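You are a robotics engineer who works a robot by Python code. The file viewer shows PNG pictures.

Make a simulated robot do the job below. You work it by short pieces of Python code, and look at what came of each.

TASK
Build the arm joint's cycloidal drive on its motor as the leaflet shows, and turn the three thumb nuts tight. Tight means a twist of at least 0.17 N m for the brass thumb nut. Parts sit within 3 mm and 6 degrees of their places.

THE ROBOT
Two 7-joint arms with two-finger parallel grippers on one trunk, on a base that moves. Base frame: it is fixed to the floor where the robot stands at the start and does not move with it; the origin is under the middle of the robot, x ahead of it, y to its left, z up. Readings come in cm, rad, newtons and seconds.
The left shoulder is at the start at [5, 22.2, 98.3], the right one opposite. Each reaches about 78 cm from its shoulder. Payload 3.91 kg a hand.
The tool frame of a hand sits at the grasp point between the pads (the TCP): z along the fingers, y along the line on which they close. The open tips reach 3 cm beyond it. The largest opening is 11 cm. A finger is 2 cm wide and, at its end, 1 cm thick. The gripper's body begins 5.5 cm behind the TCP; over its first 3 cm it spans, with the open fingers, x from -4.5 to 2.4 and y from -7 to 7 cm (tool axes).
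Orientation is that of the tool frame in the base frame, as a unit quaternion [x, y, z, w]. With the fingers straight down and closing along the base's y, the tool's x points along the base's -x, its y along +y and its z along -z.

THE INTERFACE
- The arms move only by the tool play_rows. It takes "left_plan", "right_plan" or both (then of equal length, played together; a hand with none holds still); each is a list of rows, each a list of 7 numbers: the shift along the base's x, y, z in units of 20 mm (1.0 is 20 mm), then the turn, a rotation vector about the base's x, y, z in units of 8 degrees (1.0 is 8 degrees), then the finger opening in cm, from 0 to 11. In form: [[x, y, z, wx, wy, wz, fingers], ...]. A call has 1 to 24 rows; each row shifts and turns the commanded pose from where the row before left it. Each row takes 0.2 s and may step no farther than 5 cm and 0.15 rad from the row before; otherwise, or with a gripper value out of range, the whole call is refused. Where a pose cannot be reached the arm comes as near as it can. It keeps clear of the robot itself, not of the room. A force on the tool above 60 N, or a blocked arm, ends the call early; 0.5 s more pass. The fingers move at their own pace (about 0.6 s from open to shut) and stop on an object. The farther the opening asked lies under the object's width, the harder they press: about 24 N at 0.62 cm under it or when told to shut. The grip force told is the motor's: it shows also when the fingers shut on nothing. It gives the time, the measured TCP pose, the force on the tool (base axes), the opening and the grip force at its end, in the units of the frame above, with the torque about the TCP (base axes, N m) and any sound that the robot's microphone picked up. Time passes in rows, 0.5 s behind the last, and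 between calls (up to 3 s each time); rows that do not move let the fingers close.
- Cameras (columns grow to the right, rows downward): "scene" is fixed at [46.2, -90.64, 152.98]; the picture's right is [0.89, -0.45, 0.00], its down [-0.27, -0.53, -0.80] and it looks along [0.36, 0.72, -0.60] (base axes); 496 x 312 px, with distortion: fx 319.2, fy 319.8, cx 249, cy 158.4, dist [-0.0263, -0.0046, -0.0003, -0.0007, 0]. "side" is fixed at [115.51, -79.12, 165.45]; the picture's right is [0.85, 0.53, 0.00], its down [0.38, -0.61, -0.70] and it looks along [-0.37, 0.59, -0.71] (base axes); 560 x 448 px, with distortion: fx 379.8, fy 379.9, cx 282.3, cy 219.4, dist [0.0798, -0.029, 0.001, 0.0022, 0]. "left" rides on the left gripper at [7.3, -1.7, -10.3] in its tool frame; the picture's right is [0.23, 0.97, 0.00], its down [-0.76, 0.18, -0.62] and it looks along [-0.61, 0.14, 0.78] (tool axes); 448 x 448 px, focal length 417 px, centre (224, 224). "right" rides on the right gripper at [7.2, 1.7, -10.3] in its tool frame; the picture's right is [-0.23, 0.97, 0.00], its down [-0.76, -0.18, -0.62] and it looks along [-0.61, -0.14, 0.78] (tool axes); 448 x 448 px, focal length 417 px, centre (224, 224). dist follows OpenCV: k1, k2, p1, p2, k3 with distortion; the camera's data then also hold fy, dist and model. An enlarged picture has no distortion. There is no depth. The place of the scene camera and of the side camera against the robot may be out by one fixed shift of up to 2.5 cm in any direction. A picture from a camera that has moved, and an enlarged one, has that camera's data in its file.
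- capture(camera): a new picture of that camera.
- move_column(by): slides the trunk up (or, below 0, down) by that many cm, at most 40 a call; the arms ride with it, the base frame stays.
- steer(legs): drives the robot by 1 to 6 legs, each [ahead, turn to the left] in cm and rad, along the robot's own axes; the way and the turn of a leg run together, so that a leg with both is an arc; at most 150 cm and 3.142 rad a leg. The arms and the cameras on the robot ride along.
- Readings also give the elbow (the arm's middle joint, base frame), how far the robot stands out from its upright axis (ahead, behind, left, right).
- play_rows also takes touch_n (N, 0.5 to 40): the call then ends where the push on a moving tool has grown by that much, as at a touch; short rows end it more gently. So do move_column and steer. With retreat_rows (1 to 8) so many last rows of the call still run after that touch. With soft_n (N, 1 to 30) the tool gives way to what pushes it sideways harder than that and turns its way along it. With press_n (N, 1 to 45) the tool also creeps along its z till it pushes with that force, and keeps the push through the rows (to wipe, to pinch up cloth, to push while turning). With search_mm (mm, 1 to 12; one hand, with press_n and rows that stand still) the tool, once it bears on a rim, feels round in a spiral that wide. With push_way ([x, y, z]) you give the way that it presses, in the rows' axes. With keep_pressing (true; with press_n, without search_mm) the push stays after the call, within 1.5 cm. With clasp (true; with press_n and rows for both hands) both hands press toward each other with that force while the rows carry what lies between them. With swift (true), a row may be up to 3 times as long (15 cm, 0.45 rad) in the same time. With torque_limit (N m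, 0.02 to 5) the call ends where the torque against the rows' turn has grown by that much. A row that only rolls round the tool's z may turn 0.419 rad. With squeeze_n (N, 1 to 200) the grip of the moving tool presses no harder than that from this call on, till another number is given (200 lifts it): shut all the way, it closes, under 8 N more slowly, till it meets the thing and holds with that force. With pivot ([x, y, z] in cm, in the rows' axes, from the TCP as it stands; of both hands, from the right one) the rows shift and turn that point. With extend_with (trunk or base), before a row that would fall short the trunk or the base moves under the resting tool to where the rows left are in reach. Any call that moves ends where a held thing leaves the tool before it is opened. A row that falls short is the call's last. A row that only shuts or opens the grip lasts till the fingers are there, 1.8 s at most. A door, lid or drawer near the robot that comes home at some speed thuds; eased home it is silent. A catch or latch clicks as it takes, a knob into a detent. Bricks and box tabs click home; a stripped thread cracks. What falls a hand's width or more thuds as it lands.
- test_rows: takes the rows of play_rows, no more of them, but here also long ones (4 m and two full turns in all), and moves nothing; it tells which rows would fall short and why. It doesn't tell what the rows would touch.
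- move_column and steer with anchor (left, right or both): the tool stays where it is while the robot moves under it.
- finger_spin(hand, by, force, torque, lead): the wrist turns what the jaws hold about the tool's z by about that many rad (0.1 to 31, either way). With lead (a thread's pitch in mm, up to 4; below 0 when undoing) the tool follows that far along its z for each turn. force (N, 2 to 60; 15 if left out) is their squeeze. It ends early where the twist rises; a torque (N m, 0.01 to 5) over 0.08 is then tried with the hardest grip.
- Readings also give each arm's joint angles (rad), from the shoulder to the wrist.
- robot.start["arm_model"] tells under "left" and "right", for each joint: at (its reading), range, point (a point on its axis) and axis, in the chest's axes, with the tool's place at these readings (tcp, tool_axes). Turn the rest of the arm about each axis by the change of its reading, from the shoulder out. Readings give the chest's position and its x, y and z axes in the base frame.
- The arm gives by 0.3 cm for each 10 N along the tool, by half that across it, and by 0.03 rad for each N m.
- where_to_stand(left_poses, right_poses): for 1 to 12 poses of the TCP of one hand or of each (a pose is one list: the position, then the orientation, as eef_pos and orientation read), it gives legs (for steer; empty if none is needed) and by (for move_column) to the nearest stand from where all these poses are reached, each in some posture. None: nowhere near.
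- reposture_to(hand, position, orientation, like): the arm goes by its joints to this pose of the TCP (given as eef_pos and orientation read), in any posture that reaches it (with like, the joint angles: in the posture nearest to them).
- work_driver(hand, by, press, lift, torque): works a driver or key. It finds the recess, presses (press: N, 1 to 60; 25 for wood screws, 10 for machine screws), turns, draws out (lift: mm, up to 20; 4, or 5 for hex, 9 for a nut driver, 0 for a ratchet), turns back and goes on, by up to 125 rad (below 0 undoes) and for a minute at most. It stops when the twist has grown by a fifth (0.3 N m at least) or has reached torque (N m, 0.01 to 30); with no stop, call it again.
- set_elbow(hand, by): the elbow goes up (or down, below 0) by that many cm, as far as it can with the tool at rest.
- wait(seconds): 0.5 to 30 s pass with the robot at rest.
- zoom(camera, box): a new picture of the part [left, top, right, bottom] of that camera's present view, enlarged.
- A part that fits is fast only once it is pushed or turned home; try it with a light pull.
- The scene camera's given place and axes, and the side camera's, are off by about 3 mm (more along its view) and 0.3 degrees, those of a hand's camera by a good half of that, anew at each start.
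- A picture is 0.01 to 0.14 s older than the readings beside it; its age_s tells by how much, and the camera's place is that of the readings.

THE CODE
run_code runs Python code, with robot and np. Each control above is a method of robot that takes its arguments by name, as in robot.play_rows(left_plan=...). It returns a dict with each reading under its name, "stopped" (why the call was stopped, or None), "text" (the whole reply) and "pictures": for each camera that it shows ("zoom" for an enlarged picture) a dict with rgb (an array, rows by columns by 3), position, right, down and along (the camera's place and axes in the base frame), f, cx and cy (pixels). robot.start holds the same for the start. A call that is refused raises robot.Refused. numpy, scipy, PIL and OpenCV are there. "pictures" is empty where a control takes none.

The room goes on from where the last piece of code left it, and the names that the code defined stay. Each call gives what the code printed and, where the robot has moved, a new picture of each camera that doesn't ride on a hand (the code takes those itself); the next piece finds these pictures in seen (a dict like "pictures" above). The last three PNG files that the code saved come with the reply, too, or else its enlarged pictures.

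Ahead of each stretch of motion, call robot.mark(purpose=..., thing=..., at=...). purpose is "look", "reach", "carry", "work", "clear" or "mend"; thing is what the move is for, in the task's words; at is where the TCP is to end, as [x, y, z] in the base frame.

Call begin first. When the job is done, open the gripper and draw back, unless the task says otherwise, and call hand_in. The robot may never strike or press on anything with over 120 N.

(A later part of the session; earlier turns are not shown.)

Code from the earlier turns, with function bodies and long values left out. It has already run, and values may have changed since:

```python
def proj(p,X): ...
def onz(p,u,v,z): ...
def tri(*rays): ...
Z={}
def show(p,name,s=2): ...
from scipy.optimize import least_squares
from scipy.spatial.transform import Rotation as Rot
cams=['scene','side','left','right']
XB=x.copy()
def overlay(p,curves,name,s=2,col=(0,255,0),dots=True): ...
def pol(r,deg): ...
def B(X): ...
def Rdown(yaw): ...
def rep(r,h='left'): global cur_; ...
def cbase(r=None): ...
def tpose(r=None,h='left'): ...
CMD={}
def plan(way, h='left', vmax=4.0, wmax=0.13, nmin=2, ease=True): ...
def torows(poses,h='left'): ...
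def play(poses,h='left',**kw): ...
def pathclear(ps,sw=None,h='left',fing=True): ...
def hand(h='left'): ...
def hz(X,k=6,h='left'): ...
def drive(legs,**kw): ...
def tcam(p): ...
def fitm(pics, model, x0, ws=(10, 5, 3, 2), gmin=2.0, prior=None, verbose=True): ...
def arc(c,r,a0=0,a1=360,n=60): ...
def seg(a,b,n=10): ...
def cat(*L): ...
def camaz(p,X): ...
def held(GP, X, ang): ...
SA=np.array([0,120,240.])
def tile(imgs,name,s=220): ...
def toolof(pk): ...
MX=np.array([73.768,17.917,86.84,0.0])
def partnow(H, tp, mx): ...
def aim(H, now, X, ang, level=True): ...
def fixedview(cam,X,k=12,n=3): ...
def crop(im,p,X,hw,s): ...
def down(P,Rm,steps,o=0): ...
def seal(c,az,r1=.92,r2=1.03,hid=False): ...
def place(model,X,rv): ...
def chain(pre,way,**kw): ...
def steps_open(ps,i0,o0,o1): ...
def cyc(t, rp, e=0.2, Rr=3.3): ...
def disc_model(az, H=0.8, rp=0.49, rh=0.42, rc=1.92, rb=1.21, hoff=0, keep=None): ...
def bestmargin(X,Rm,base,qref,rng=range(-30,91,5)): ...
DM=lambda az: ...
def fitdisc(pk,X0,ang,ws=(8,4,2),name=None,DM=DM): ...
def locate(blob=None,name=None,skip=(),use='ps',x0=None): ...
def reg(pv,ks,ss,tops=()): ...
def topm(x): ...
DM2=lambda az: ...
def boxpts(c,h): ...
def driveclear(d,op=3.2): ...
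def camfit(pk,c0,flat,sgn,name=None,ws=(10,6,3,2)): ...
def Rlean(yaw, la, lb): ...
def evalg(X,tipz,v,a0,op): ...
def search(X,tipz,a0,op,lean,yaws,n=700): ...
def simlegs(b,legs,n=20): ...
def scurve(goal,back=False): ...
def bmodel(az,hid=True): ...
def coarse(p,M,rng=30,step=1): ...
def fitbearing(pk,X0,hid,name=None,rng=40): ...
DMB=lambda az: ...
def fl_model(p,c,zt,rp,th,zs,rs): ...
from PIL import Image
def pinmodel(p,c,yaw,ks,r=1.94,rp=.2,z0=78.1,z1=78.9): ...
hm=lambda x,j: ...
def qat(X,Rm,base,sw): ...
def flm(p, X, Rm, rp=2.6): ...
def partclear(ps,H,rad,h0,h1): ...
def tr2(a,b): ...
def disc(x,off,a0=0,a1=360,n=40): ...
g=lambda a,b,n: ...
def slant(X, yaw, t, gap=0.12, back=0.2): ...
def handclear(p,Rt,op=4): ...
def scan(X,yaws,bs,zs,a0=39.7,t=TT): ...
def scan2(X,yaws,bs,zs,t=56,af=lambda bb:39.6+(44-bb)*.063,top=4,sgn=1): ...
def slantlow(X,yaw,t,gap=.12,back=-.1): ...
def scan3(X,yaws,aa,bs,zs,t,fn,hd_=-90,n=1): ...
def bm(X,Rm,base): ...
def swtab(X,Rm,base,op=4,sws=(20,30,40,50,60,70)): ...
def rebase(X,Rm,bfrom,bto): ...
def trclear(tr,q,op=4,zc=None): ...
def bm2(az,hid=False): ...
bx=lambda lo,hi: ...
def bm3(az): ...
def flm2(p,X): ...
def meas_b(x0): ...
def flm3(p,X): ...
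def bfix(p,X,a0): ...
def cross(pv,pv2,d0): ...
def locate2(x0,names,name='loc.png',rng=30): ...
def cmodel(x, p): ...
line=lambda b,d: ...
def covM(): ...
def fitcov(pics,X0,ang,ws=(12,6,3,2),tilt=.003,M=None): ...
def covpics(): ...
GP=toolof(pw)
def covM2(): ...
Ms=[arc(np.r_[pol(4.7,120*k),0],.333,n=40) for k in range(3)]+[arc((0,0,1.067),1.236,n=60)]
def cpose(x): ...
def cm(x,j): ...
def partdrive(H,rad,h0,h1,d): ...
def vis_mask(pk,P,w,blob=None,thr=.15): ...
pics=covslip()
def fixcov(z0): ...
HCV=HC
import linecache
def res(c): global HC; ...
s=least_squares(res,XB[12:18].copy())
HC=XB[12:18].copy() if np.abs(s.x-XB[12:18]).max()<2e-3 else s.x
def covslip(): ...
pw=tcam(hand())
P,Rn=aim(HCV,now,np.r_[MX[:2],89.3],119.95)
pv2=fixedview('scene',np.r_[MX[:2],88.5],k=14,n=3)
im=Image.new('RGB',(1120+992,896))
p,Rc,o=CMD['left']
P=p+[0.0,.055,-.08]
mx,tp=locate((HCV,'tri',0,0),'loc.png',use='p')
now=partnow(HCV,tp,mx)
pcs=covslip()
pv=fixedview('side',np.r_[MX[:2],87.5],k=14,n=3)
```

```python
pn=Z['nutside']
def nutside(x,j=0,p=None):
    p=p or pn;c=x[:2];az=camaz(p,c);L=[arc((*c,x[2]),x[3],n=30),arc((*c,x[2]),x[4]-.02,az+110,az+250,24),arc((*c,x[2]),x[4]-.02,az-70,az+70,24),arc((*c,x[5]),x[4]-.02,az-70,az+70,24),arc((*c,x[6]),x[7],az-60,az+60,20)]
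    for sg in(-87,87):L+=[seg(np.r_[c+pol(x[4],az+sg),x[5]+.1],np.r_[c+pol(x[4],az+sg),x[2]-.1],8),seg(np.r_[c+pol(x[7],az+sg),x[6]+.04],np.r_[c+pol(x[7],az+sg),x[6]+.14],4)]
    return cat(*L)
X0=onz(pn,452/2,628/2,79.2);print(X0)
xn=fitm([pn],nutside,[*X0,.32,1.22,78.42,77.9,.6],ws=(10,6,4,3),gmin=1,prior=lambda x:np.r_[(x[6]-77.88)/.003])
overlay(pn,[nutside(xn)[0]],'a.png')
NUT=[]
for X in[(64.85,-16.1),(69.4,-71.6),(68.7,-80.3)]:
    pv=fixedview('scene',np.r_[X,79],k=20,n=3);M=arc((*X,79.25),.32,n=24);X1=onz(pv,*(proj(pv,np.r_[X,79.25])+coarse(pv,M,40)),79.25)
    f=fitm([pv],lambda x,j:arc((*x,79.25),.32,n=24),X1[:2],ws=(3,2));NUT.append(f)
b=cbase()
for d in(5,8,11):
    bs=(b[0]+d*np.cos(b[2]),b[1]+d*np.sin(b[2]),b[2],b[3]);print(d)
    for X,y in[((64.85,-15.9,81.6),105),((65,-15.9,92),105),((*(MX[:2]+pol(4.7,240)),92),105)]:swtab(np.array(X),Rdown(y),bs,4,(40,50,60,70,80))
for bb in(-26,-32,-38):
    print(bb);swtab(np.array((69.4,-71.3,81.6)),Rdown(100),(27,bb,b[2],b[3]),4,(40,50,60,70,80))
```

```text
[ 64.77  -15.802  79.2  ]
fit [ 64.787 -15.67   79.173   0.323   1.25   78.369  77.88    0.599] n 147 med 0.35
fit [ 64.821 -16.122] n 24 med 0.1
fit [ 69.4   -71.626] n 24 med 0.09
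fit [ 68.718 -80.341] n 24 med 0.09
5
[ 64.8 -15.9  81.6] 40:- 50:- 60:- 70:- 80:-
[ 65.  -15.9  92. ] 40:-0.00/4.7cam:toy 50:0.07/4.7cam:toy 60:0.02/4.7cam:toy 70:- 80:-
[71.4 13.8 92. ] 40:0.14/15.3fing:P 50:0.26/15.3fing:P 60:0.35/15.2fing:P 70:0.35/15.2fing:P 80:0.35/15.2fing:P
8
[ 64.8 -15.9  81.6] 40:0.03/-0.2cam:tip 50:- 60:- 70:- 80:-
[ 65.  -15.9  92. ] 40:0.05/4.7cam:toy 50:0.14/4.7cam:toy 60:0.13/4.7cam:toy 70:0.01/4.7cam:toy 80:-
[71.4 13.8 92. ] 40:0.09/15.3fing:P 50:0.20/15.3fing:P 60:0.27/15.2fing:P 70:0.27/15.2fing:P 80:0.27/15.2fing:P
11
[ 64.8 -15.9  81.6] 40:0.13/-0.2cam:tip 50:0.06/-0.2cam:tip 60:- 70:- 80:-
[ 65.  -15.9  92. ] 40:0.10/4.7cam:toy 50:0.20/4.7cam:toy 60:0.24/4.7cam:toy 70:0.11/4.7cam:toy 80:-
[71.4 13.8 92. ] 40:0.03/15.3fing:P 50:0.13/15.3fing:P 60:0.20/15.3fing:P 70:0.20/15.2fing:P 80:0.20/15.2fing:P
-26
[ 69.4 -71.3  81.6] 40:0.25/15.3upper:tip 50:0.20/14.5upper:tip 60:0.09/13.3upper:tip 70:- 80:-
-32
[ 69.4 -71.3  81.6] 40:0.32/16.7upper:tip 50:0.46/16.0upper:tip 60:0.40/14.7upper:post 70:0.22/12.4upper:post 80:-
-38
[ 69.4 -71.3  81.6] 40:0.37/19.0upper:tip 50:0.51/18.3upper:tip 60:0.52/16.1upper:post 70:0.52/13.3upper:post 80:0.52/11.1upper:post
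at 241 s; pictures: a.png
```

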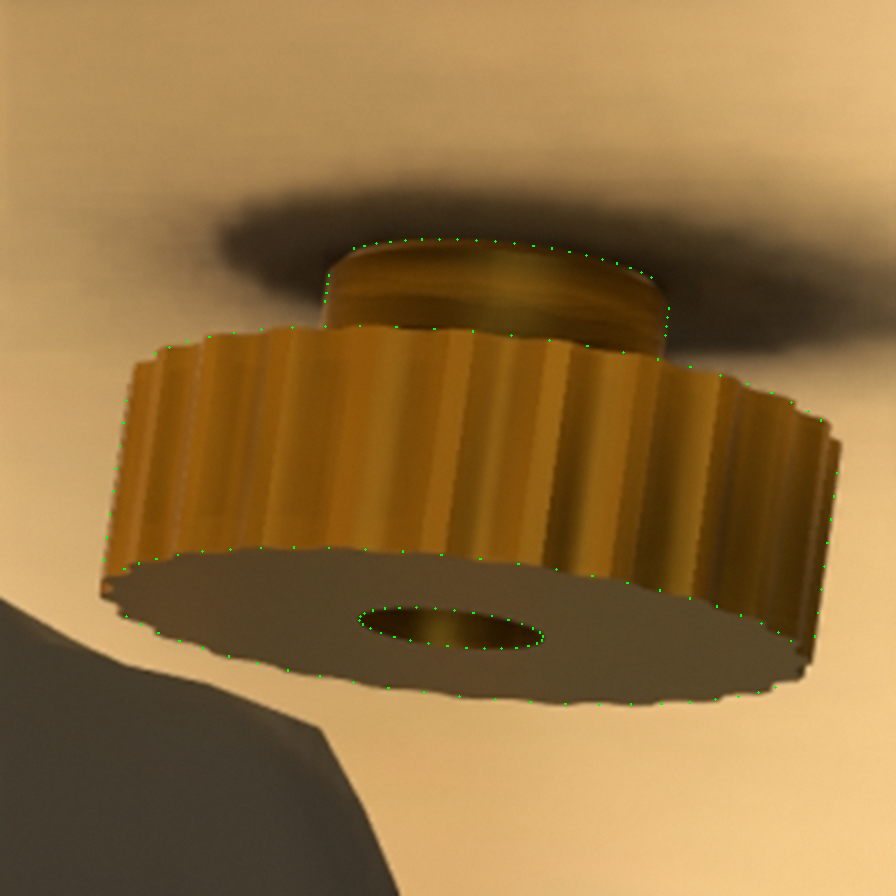

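```python
p,Rc,o=CMD['left']
robot.mark(purpose='clear',thing='orange cover',at=[float(v) for v in B(p+[0,0,4.5])])
ps=chain([(p,Rc,4.3),(p,Rc,4.3)],[(p+[0,0,4.5],Rc,4.3)],vmax=2.5)
r=play(ps)
mx,tp=locate2(np.r_[73.68,17.88,86.9,0],['s0','s1','s2'])
pics=[tcam(hz(B(np.r_[mx[:2]+pol(4.7,120+120*k),88.05]),5)) for k in range(3)]+[tcam(hz(B(np.r_[mx[:2],89.1]),4))]
Ms0=Ms;pk=pics[3]
def covseat(x,j):
    X,Rm=cpose(x);p=pics[j]
    if j==3:M=arc((0,0,1.067),1.236,n=60)
    else:
        c=np.r_[pol(4.7,120*j),0];az=camaz(p,X+Rm@c)-x[3];M=arc(c,.333,az-60,az+60,16)
    return M[0]@Rm.T+X,M[1]@Rm.T
xs_=fitm(pics,covseat,[*mx[:2],mx[2]+1.2,120,0,0],ws=(10,6,3,2),prior=lambda x:np.r_[x[4:6]/.003,(x[3]-120)/.3]);print('cover rel',(xs_[:3]-mx[:3]+[0,0,MX[2]]).round(3))
tile([overlay(pics[j],[covseat(xs_,j)[0]],None) for j in range(4)],'b.png',330);show(tcam(hz(B(np.r_[mx[:2],88]),1.4)),'a.png',2)
```

```text
t 243.6 stop None | tcp [73.71 17.65 96.01] yaw 121.7 z [ 0.004  0.002 -1.   ] F [0.2, 1.0, 0.1] M [0.04, 0.03, -0.01] w 4.32 0.0
   q [ 0.464  2.206 -0.595  2.035 -1.075  1.306  0.613] sw 61 base [26.6  44.36] -89.7 chest [ 26.57  44.34 105.91] [44.5, 29.3, 54.6, 33.9]
    ["left joints allow a turn about the tool's z of: [3.665, -2.618]"]
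motor [73.719 17.812 86.968  0.028] [ 0.1 -0.1  0.1  0.2 -0.2 -0.   0.1]
fit [ 73.69   17.818  88.134 119.868  -0.001   0.   ] n 111 med 0.41
cover rel [-0.029  0.006 88.006]
at 244 s; pictures: scene, side, loc.png, b.png, a.png
```

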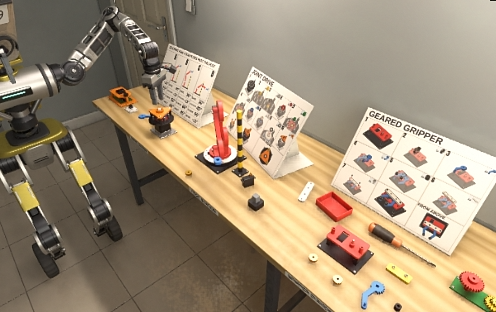

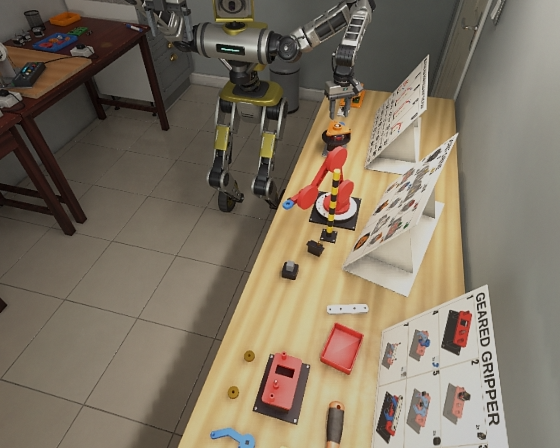

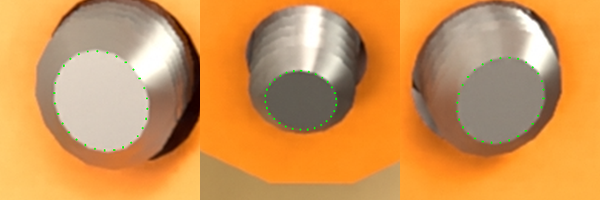

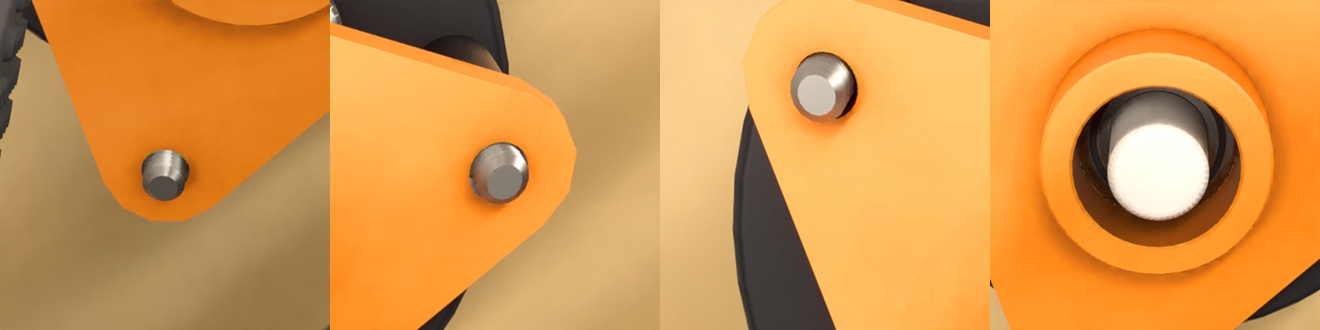

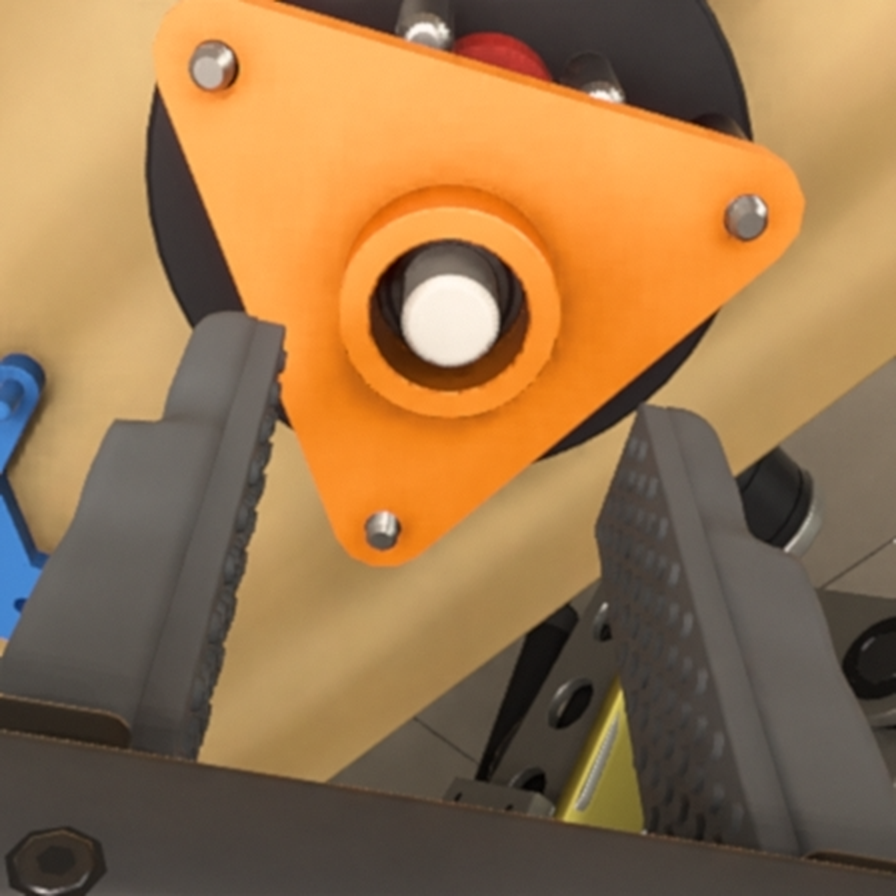

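```python
N1=np.array([64.8,-15.8]);b=cbase();d=13
bs=(b[0]+d*np.cos(b[2]),b[1]+d*np.sin(b[2]),b[2],b[3])
print(trclear(line(b,d),np.array(cur_['left_joint angles']),4.3))
for y in(40,55,70):
    for z in(85,81.3):swtab(np.r_[N1,z],Rdown(y),bs,4.3,(30,40,50))
robot.mark(purpose='reach',thing='first brass thumb nut',at=[float(v) for v in B(np.r_[N1,81.4])])
r=drive([(d,0)])
ps=plan([((67,-6,93),Rdown(80),4.3),((64.9,-14.8,88.5),Rdown(58),4.3),(np.r_[N1,84.6],Rdown(55),4.3)],vmax=3.5,wmax=.14);pathclear(ps,(40,50,60));t=robot.test_rows(left_plan=torows(ps+[(np.r_[N1,81.3],Rdown(55),4.3)]));print(t['text'],len(ps))
```

```text
(15.367030242276208, 'fing:P', [27.0, 36.0])
[ 64.8 -15.8  85. ] 30:0.04/4.9hand:tip 40:0.16/4.9hand:tip 50:0.24/4.9hand:tip
[ 64.8 -15.8  81.3] 30:0.06/4.9hand:tip 40:0.17/4.9hand:tip 50:0.12/4.9hand:tip
[ 64.8 -15.8  85. ] 30:0.04/4.5hand:tip 40:0.16/4.5hand:tip 50:0.24/4.5hand:tip
[ 64.8 -15.8  81.3] 30:0.06/4.5hand:tip 40:0.17/4.5hand:tip 50:0.12/4.5hand:tip
[ 64.8 -15.8  85. ] 30:0.04/4.4hand:tip 40:0.16/4.4hand:tip 50:0.24/4.4hand:tip
[ 64.8 -15.8  81.3] 30:0.06/3.6cam:tip 40:0.17/3.6cam:tip 50:0.12/3.6cam:tip
t 245.1 stop None | tcp [73.72  4.93 95.87] yaw 121.7 z [ 0.003  0.    -1.   ] F [0.1, -0.5, 0.3] M [-0.01, 0.02, 0.03] w 4.32 0.1
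   q [ 0.471  2.21  -0.604  2.04  -1.077  1.299  0.613] sw 61 base [26.81 31.7 ] -89.5 chest [ 26.82  31.57 105.98] [44.5, 29.3, 54.6, 33.9]
{40: (4.5, 'hand:tip', 0.1), 50: (4.5, 'hand:tip', 0.21), 60: (4.5, 'hand:tip', 0.11)}
every row is in reach 12
at 245 s; pictures: scene, side
```

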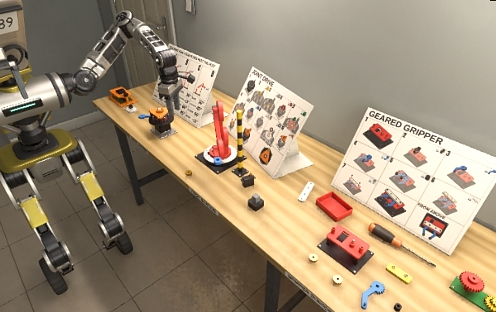

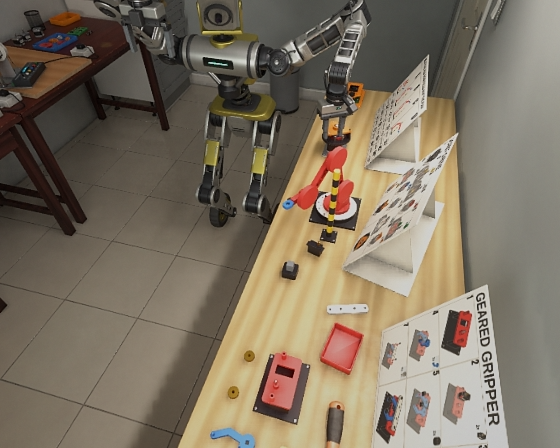

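```python
r=play(ps)
def nutM(p,X,Rm=np.eye(3),vis=None):
    # origin: centre of the nut's top face
    cl=Rm.T@(np.array(p['position'])-X);az=np.degrees(np.arctan2(cl[1],cl[0]))
    M=cat(arc((0,0,0),.322,n=40),arc((0,0,0),1.228,az+(130 if vis else 95),az+(230 if vis else 265),48),arc((0,0,-.8),1.228,az-45,az+45,30))
    return M[0]@Rm.T+X,M[1]@Rm.T
def fitnut(X0,name='a.png',vis=None,sz=.3):
    pk=tcam(hz(B(X0-[0,0,.3]),5));X1=onz(pk,*(proj(pk,X0)+coarse(pk,nutM(pk,X0,vis=vis),70)),X0[2])
    x=fitm([pk],lambda x,j:nutM(pk,x,vis=vis),X1,ws=(8,5,4),prior=lambda x:np.r_[(x[2]-X0[2])/sz]);overlay(pk,[nutM(pk,x,vis=vis)[0]],name);return x,pk
xn1,pk=fitnut(np.r_[N1,79.17]);tq=toolof(pk);print(tq[0],CMD['left'][0])
```

```text
t 248.5 stop None | tcp [ 65.01 -15.81  84.64] yaw 55.4 z [ 0.001  0.004 -1.   ] F [0.3, 0.0, 0.5] M [-0.03, 0.01, 0.03] w 4.32 0.1
   q [-0.934  2.299  0.48   1.508 -1.061  1.072 -0.309] sw 50 base [27.03 31.49] -89.5 chest [ 26.82  31.53 105.98] [57.1, 29.3, 50.8, 33.9]
    ["left joints allow a turn about the tool's z of: [2.793, -3.491]"]
fit [ 64.823 -15.819  79.145] n 119 med 1.17
[ 65.05  -15.8    84.612] [ 64.8 -15.8  84.6]
at 249 s; pictures: scene, side, a.png
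```

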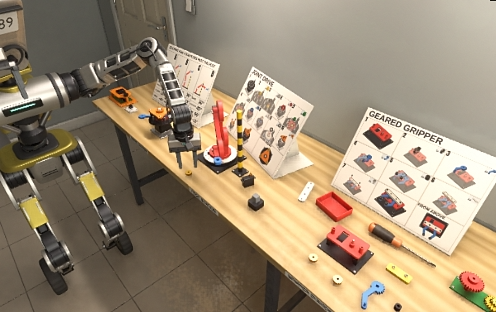

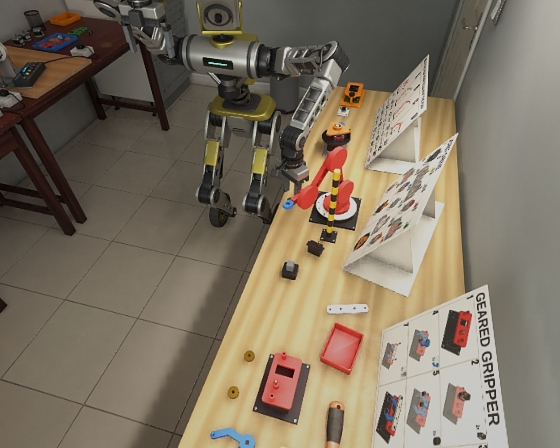

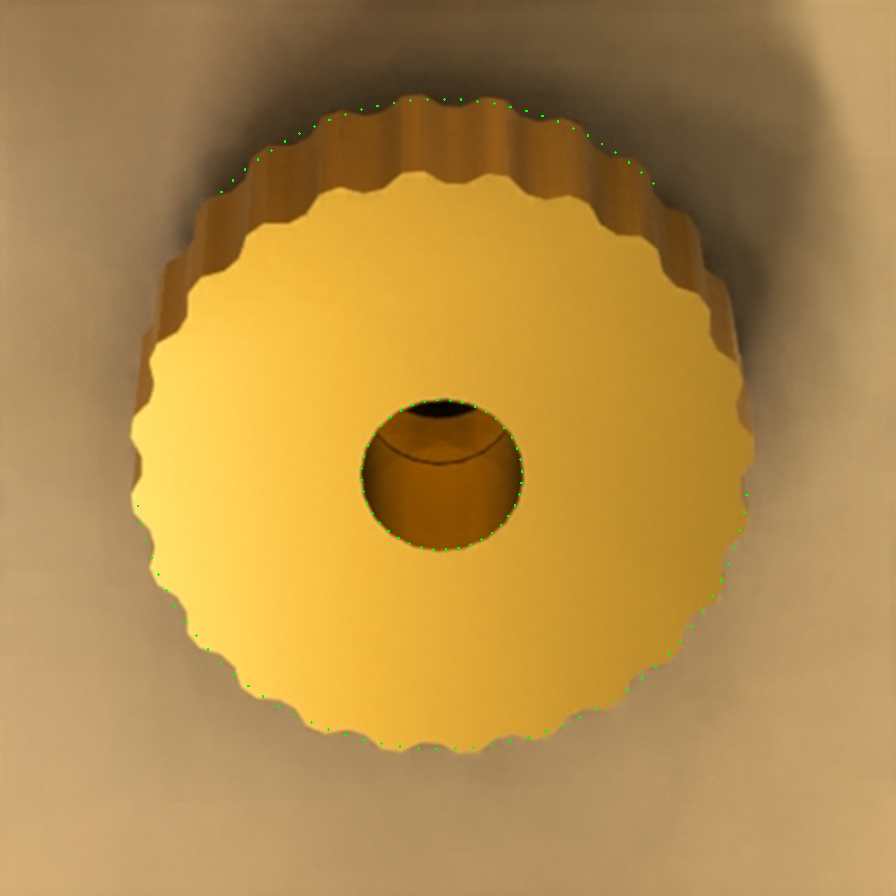

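```python
off=CMD['left'][0]-tq[0]
G=np.r_[xn1[:2],xn1[2]+2.22]+off*[.9,.9,.5]
r=play(plan([(G,Rdown(54.7),4.3)],vmax=1.6))
xn1,pk=fitnut(xn1);tq=toolof(pk);print('nut in tool',(tq[1].T@(xn1-tq[0])).round(3))
```

```text
t 250.0 stop None | tcp [ 64.62 -15.73  81.28] yaw 55.0 z [ 0.001  0.004 -1.   ] F [1.0, -0.1, 0.2] M [0.04, 0.01, -0.01] w 4.32 0.1
   q [-1.014  2.316  0.476  1.501 -1.075  0.991 -0.304] sw 48 base [27.03 31.49] -89.5 chest [ 26.82  31.53 105.98] [57.0, 29.3, 50.5, 33.9]
    ["left joints allow a turn about the tool's z of: [2.618, -3.491]"]
fit [ 64.716 -15.847  79.249] n 119 med 1.37
nut in tool [ 0.078 -0.132  2.101]
at 250 s; pictures: scene, side, a.png
```

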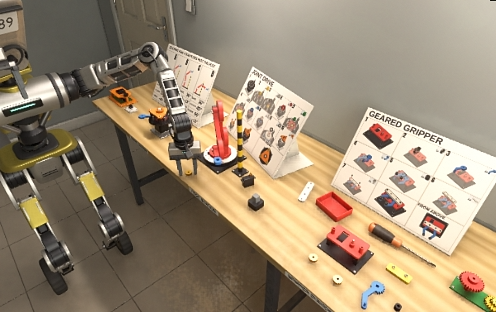

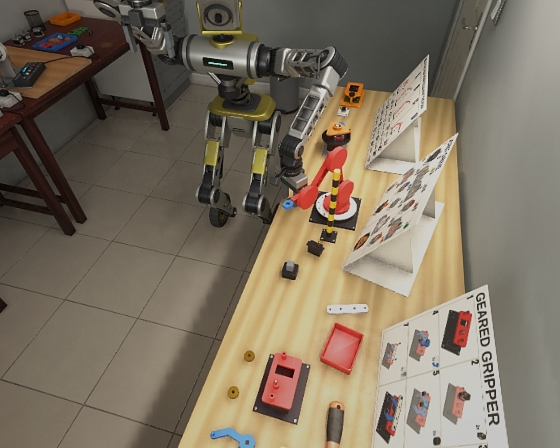

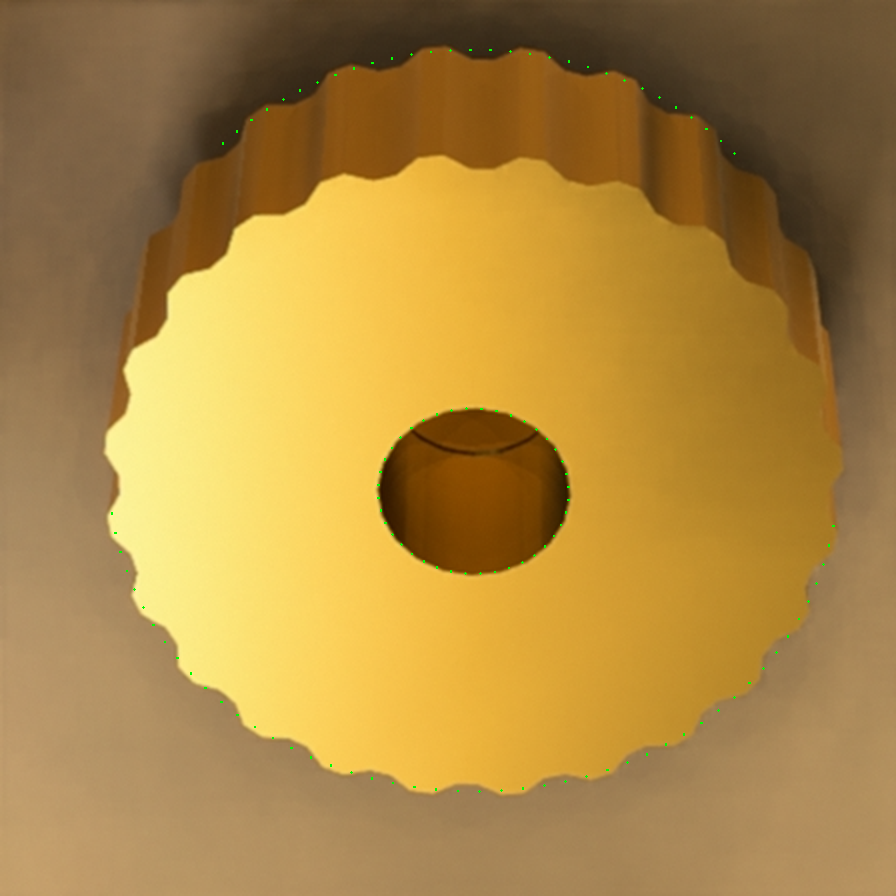

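```python
p,Rc,o=CMD['left'];P=p+Rc@[.045,-.13,0]
r=play([(P,Rc,3.6),(P,Rc,0)],squeeze_n=20)
xn1,pk=fitnut(xn1,vis=True);GP=toolof(pk);HN=held(GP,xn1,0);print('nut in tool',HN[0].round(3))
```

```text
t 251.0 stop None | tcp [ 64.77 -15.89  81.42] yaw 55.0 z [ 0.001  0.004 -1.   ] F [0.5, -0.2, -0.6] M [0.0, 0.02, 0.03] w 2.41 19.2
   q [-1.018  2.316  0.478  1.494 -1.072  0.993 -0.311] sw 48 base [27.03 31.49] -89.5 chest [ 26.82  31.53 105.98] [57.1, 29.3, 50.4, 33.9]
    ["left joints allow a turn about the tool's z of: [2.618, -3.491]"]
fit [ 64.766 -15.841  79.256] n 119 med 0.86
nut in tool [0.018 0.003 2.103]
at 251 s; pictures: scene, side, a.png
```

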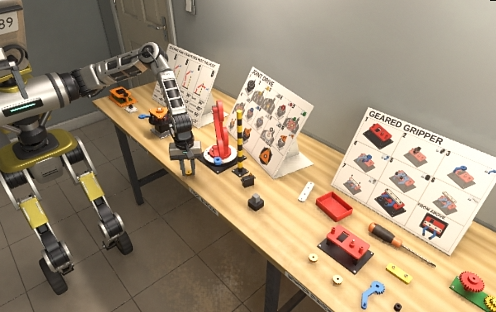

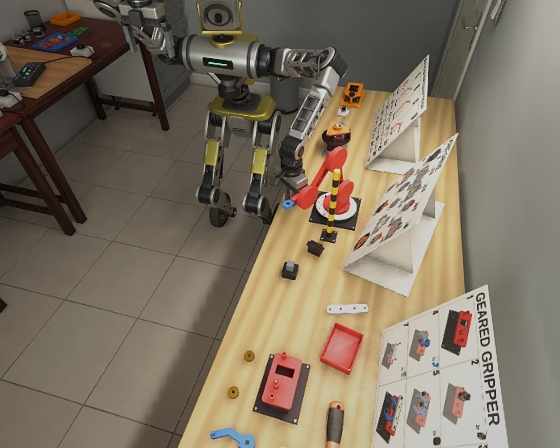

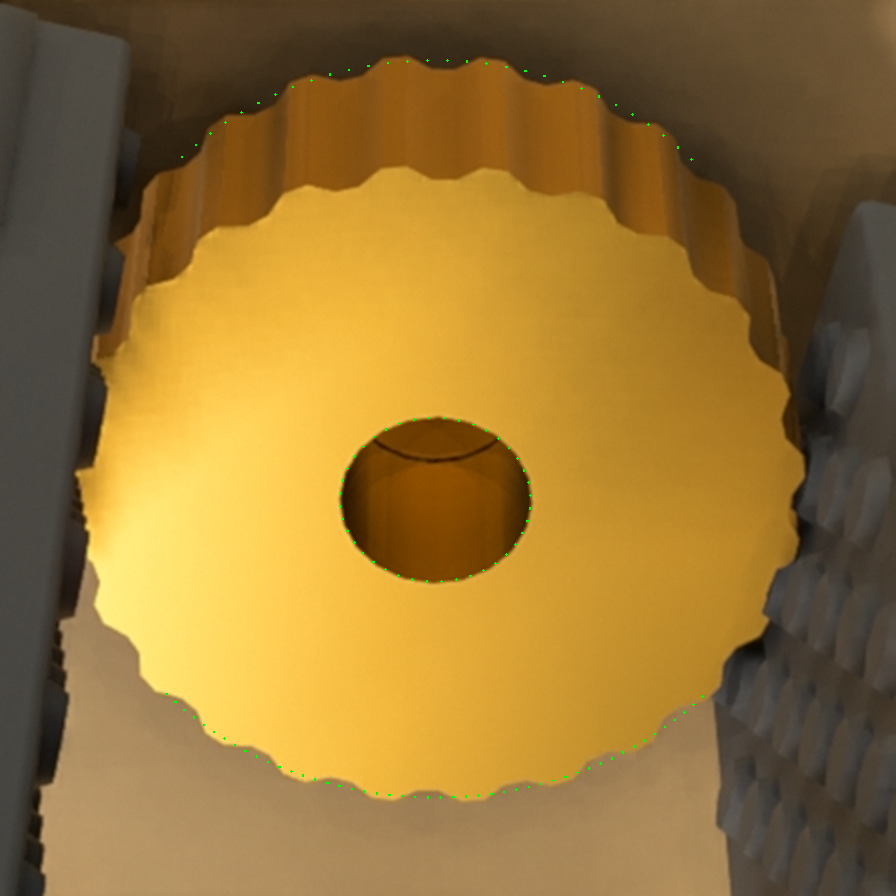

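```python
HN=(np.array([0.0,0.003,2.14]),HN[1])
STUD=lambda k,m=MX:np.r_[m[:2]+pol(4.698,SA[k]+m[3]),m[2]+1.65]
S2=STUD(2,np.r_[73.72,17.85,86.9,0]);p,Rc,o=CMD['left']
Ph=S2+[0,0,3.44+2.2]
ps=plan([(p+[0,.3,4],Rc,0),((66.5,-5,92),Rdown(72),0),((70.3,9,95.3),Rdown(98),0),(Ph,Rdown(105),0)],vmax=3.8,wmax=.14);pathclear([(a,b_,2.4) for a,b_,c in ps],(50,60));t=robot.test_rows(left_plan=torows(ps));print(t['text'],len(ps))
robot.mark(purpose='carry',thing='first brass thumb nut',at=[float(v) for v in B(S2+[0,0,3.4])])
if t['text'].startswith('every'):
    r=play(ps);show(tcam(hand()),'a.png',2)
    pv=fixedview('side',S2+[0,0,1],k=18,n=3);show(pv,'b.png',2)
```

```text
{50: (4.6, 'hand:tip', 0.03), 60: (4.6, 'hand:tip', 0.05)}
every row is in reach 12
t 253.9 stop None | tcp [71.43 13.74 94.21] yaw 105.0 z [-0.001  0.001 -1.   ] F [-0.1, 0.2, 0.9] M [0.01, 0.0, -0.01] w 2.41 18.9
   q [ 0.89   2.384 -0.963  2.33  -1.152  1.316  0.295] sw 67 base [27.03 31.49] -89.5 chest [ 26.77  31.4  105.86] [44.5, 29.3, 50.8, 33.9]
    ["left joints allow a turn about the tool's z of: [3.316, -2.793]"]
at 254 s; pictures: scene, side, a.png, b.png
```

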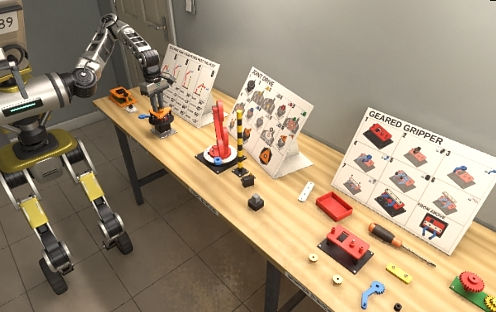

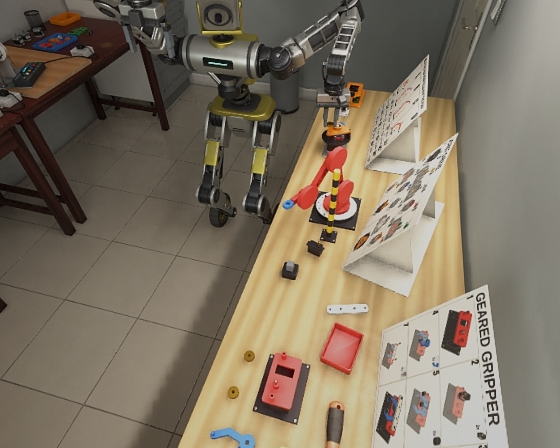

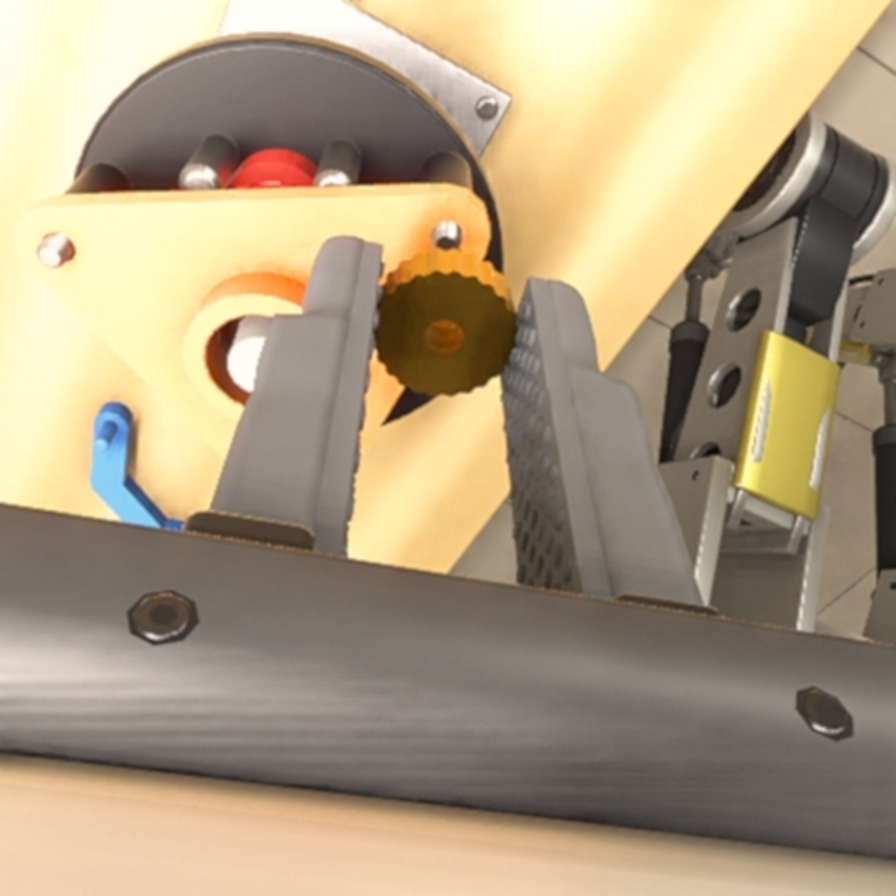

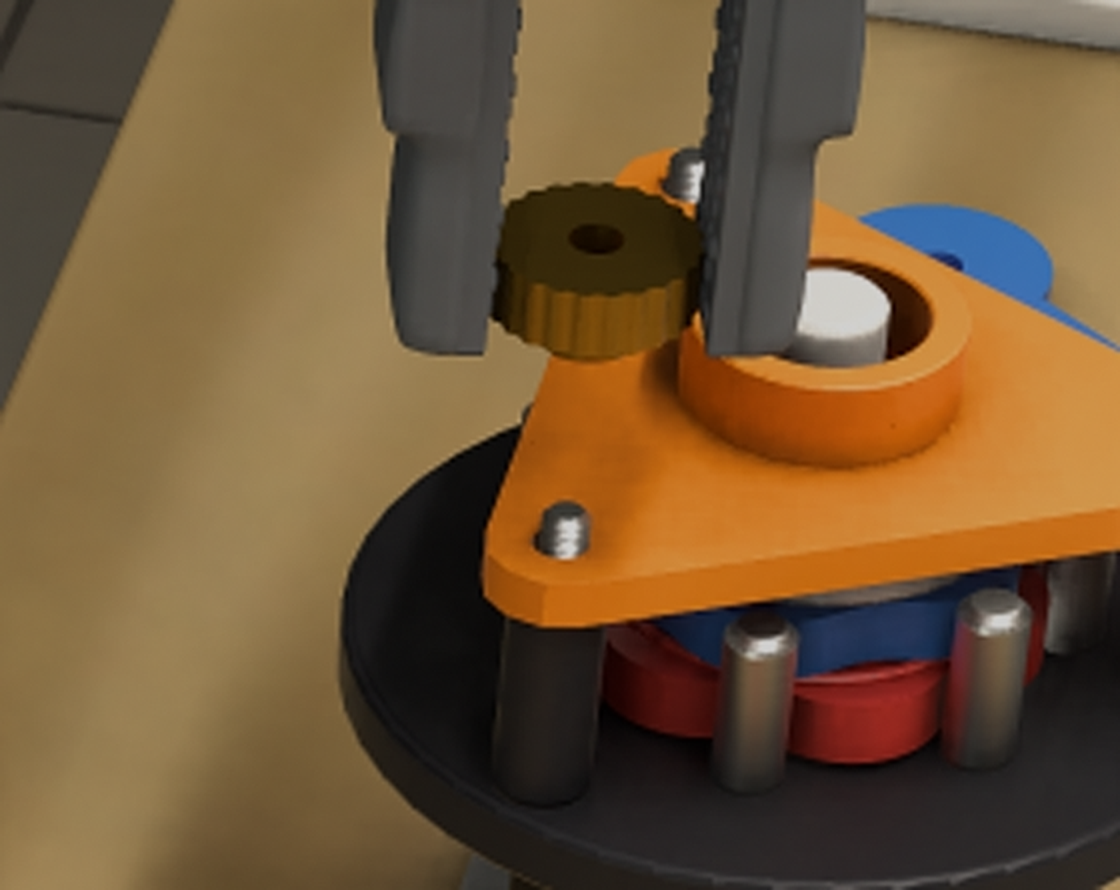

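```python
def nutnow(k,mx,tp):
    top=tp[0]+tp[1]@HN[0];bot=top-1.3*(tp[1]@HN[1])[:,2];d=bot-STUD(k,mx);print('nut bottom - stud top',d.round(3),'tool z',tp[1][:,2].round(3));return d
mx,tp=locate2(np.r_[73.72,17.85,86.9,0],['s0','s2']);d=nutnow(2,mx,tp)
xq,pk=fitnut(tp[0]+tp[1]@HN[0],name='c.png',vis=True);tq=toolof(pk);print('nut in tool',(tq[1].T@(xq-tq[0])).round(3))
p,Rc,o=CMD['left']
r=play(plan([(p-d+[0,0,.22],Rc,0)],vmax=.9))
mx2,tp=locate((HN,1.3,-1.3,0),'loc.png',use='s',skip=('s1','s2'),x0=mx);d=nutnow(2,mx2,tp)
mx3,tp=locate2(np.r_[mx2[:2],mx[2],mx[3]],['s0'])
S2=STUD(2,mx)
pv=fixedview('side',S2+[0,0,.5],k=22,n=4);pv2=fixedview('scene',S2+[0,0,.5],k=22,n=4)
im=Image.new('RGB',(1120+992,896));im.paste(overlay(pv,[],None),(0,0));im.paste(overlay(pv2,[],None),(1120,0));im.resize((1584,672)).save('b.png')
```

```text
motor [73.762 17.881 86.884  0.148] [-0.  -0.1  0.   0.1  0.5]
nut bottom - stud top [0.022 0.005 2.278] tool z [-0.001  0.    -1.   ]
fit [71.443 13.81  92.15 ] n 119 med 1.49
nut in tool [0.004 0.005 2.103]
t 255.4 stop None | tcp [71.38 13.81 92.27] yaw 104.9 z [ 0.  0. -1.] F [0.2, 0.3, -0.6] M [-0.01, 0.0, 0.02] w 2.41 18.9
   q [ 0.876  2.365 -1.033  2.347 -1.213  1.25   0.309] sw 65 base [27.03 31.49] -89.5 chest [ 26.79  31.41 105.86] [44.5, 29.3, 51.2, 33.9]
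    ["left joints allow a turn about the tool's z of: [3.316, -2.793]"]
rim [73.694 17.82  86.915  0.148] 79 motor [73.695 17.834 86.899  0.148] [] []
nut bottom - stud top [0.114 0.154 0.269] tool z [-0.001 -0.001 -1.   ]
motor [73.725 17.96  86.987 -0.   ] [-0.  0. -0.]
at 255 s; pictures: scene, side, c.png, loc.png, b.png
```

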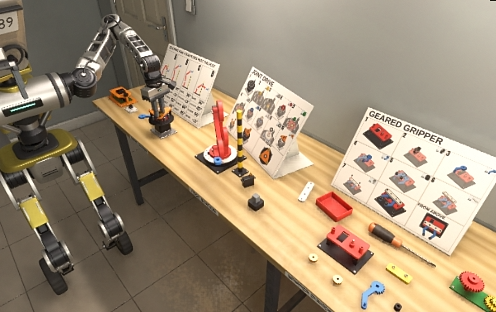

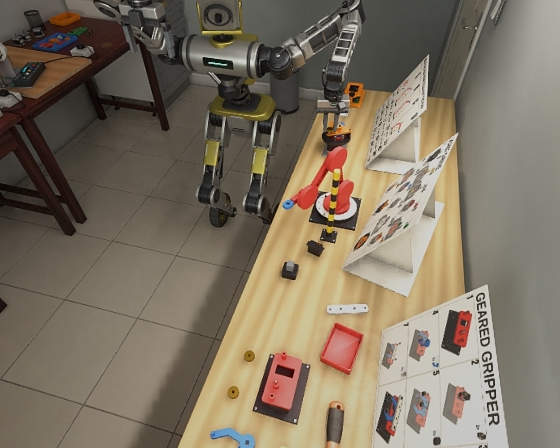

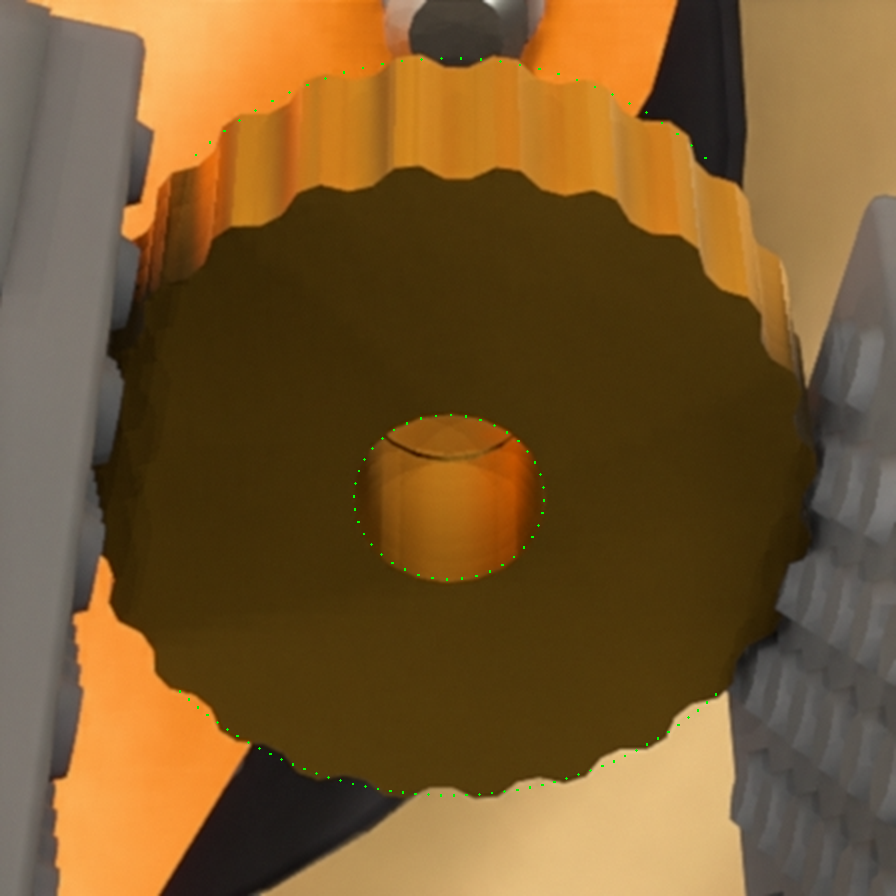

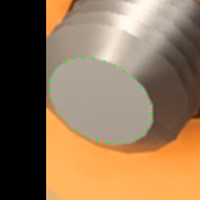

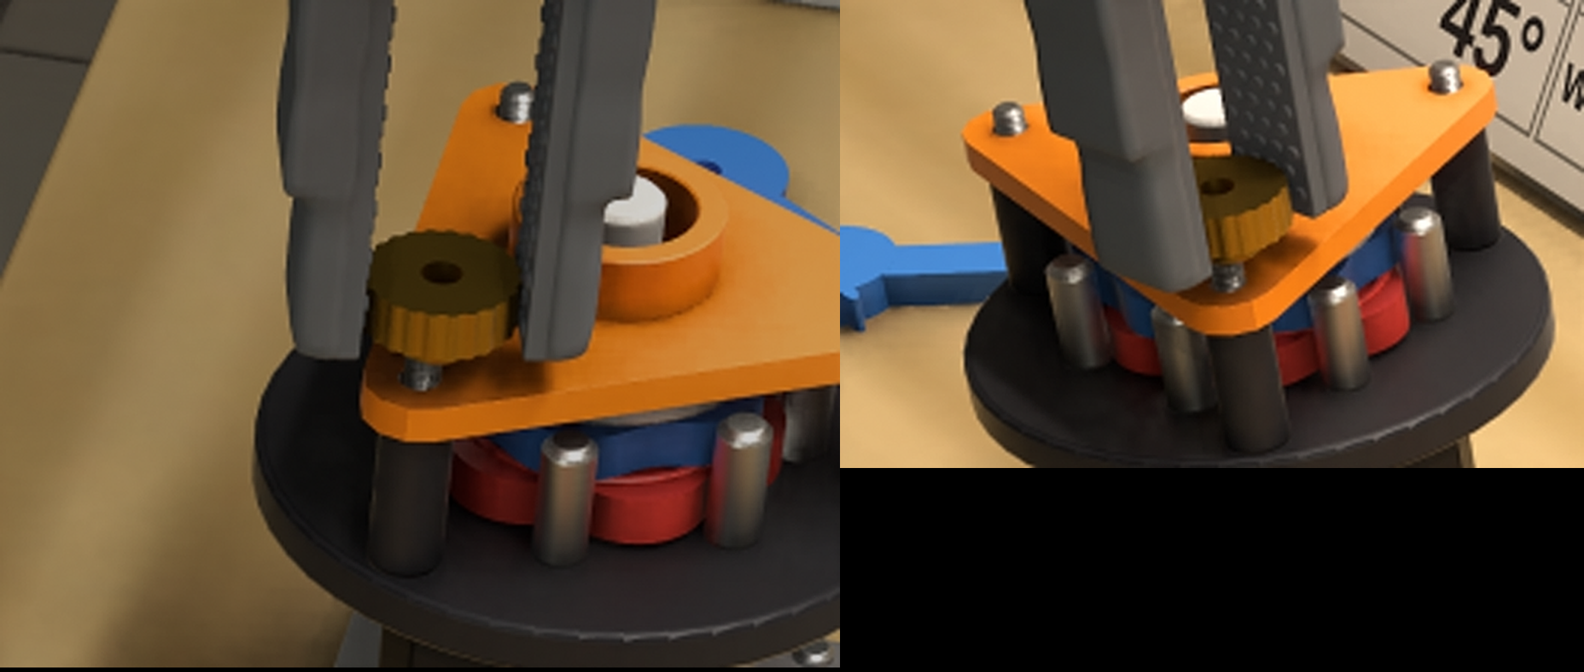

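```python
def studM(p,c,zt=88.489,top=True):
    az=camaz(p,c);L=[seg(np.r_[c+pol(.285,az+sg),zt-.4],np.r_[c+pol(.285,az+sg),zt-.14],5) for sg in(-90,90)]
    if top:L.append(arc((*c,zt),.196,az+110,az+250,10))
    return cat(*L)
def covedge(x,z=88.0):
    L=[]
    for k in range(3):
        n=pol(1,60+120*k);t=pol(1,150+120*k);L.append(seg(np.r_[x[:2]+n*x[2]-t*3.7,z],np.r_[x[:2]+n*x[2]+t*3.7,z],24))
    return cat(*L)
OFF={}
for nm,p in(('side',pv),('scene',pv2)):
    ks=(1,) if nm=='side' else (0,1)
    p=fixedview(nm,np.r_[MX[:2],88.3],k=16,n=6)
    m=lambda x,j:cat(*[studM(p,x[:2]+pol(4.698,SA[k])) for k in(0,1)],studM(p,x[:2]+pol(4.698,SA[2]),top=False))
    X1=onz(p,*(proj(p,np.r_[MX[:2],88.489])+coarse(p,m(MX,0),12)),88.489)
    x=fitm([p],m,X1[:2],ws=(3,2,1.5),gmin=1);OFF[nm]=x-MX[:2];overlay(p,[m(x,0)[0]],nm+'_g.png')
def fixnut(k,z0,name='b.png'):
    S=STUD(k);PP=[fixedview(c,S+[0,0,1],k=22,n=4) for c in('side','scene')];O=[np.r_[OFF[c],0] for c in('side','scene')]
    m=lambda x,j:arc(S+O[j]+x,.322,n=24);R_=[]
    for j,p in enumerate(PP):
        X=S+O[j]+[0,0,z0];X1=onz(p,*(proj(p,X)+coarse(p,m(np.array([0,0,z0]),j),14)),X[2]);f=fitm([p],lambda x,j:arc((*x,X[2]),.322,n=24),X1[:2],ws=(2.5,1.5),gmin=.6,verbose=False)
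        o=np.array(p['position'])-O[j]-S;dd=np.r_[f,X[2]]-O[j]-S-o;R_.append((o,dd/np.linalg.norm(dd)));print('  on plane',(f-(S+O[j])[:2]).round(3))
    X,e=tri(*R_);print('fixed: nut top - stud top',X.round(3),np.round(e,3))
    tile([crop(overlay(p,[m(X,j)[0]],None),p,S+O[j]+[0,0,.6],260,2) for j,p in enumerate(PP)],name,520);return X
fixnut(2,1.57)
```

```text
fit [73.781 17.835] n 50 med 0.44
fit [73.835 17.869] n 50 med 0.29
  on plane [ 0.163 -0.136]
  on plane [ 0.009 -0.145]
fixed: nut top - stud top [0.129 0.11  1.421] [0.004 0.004]
at 255 s; pictures: side_g.png, scene_g.png, b.png
```

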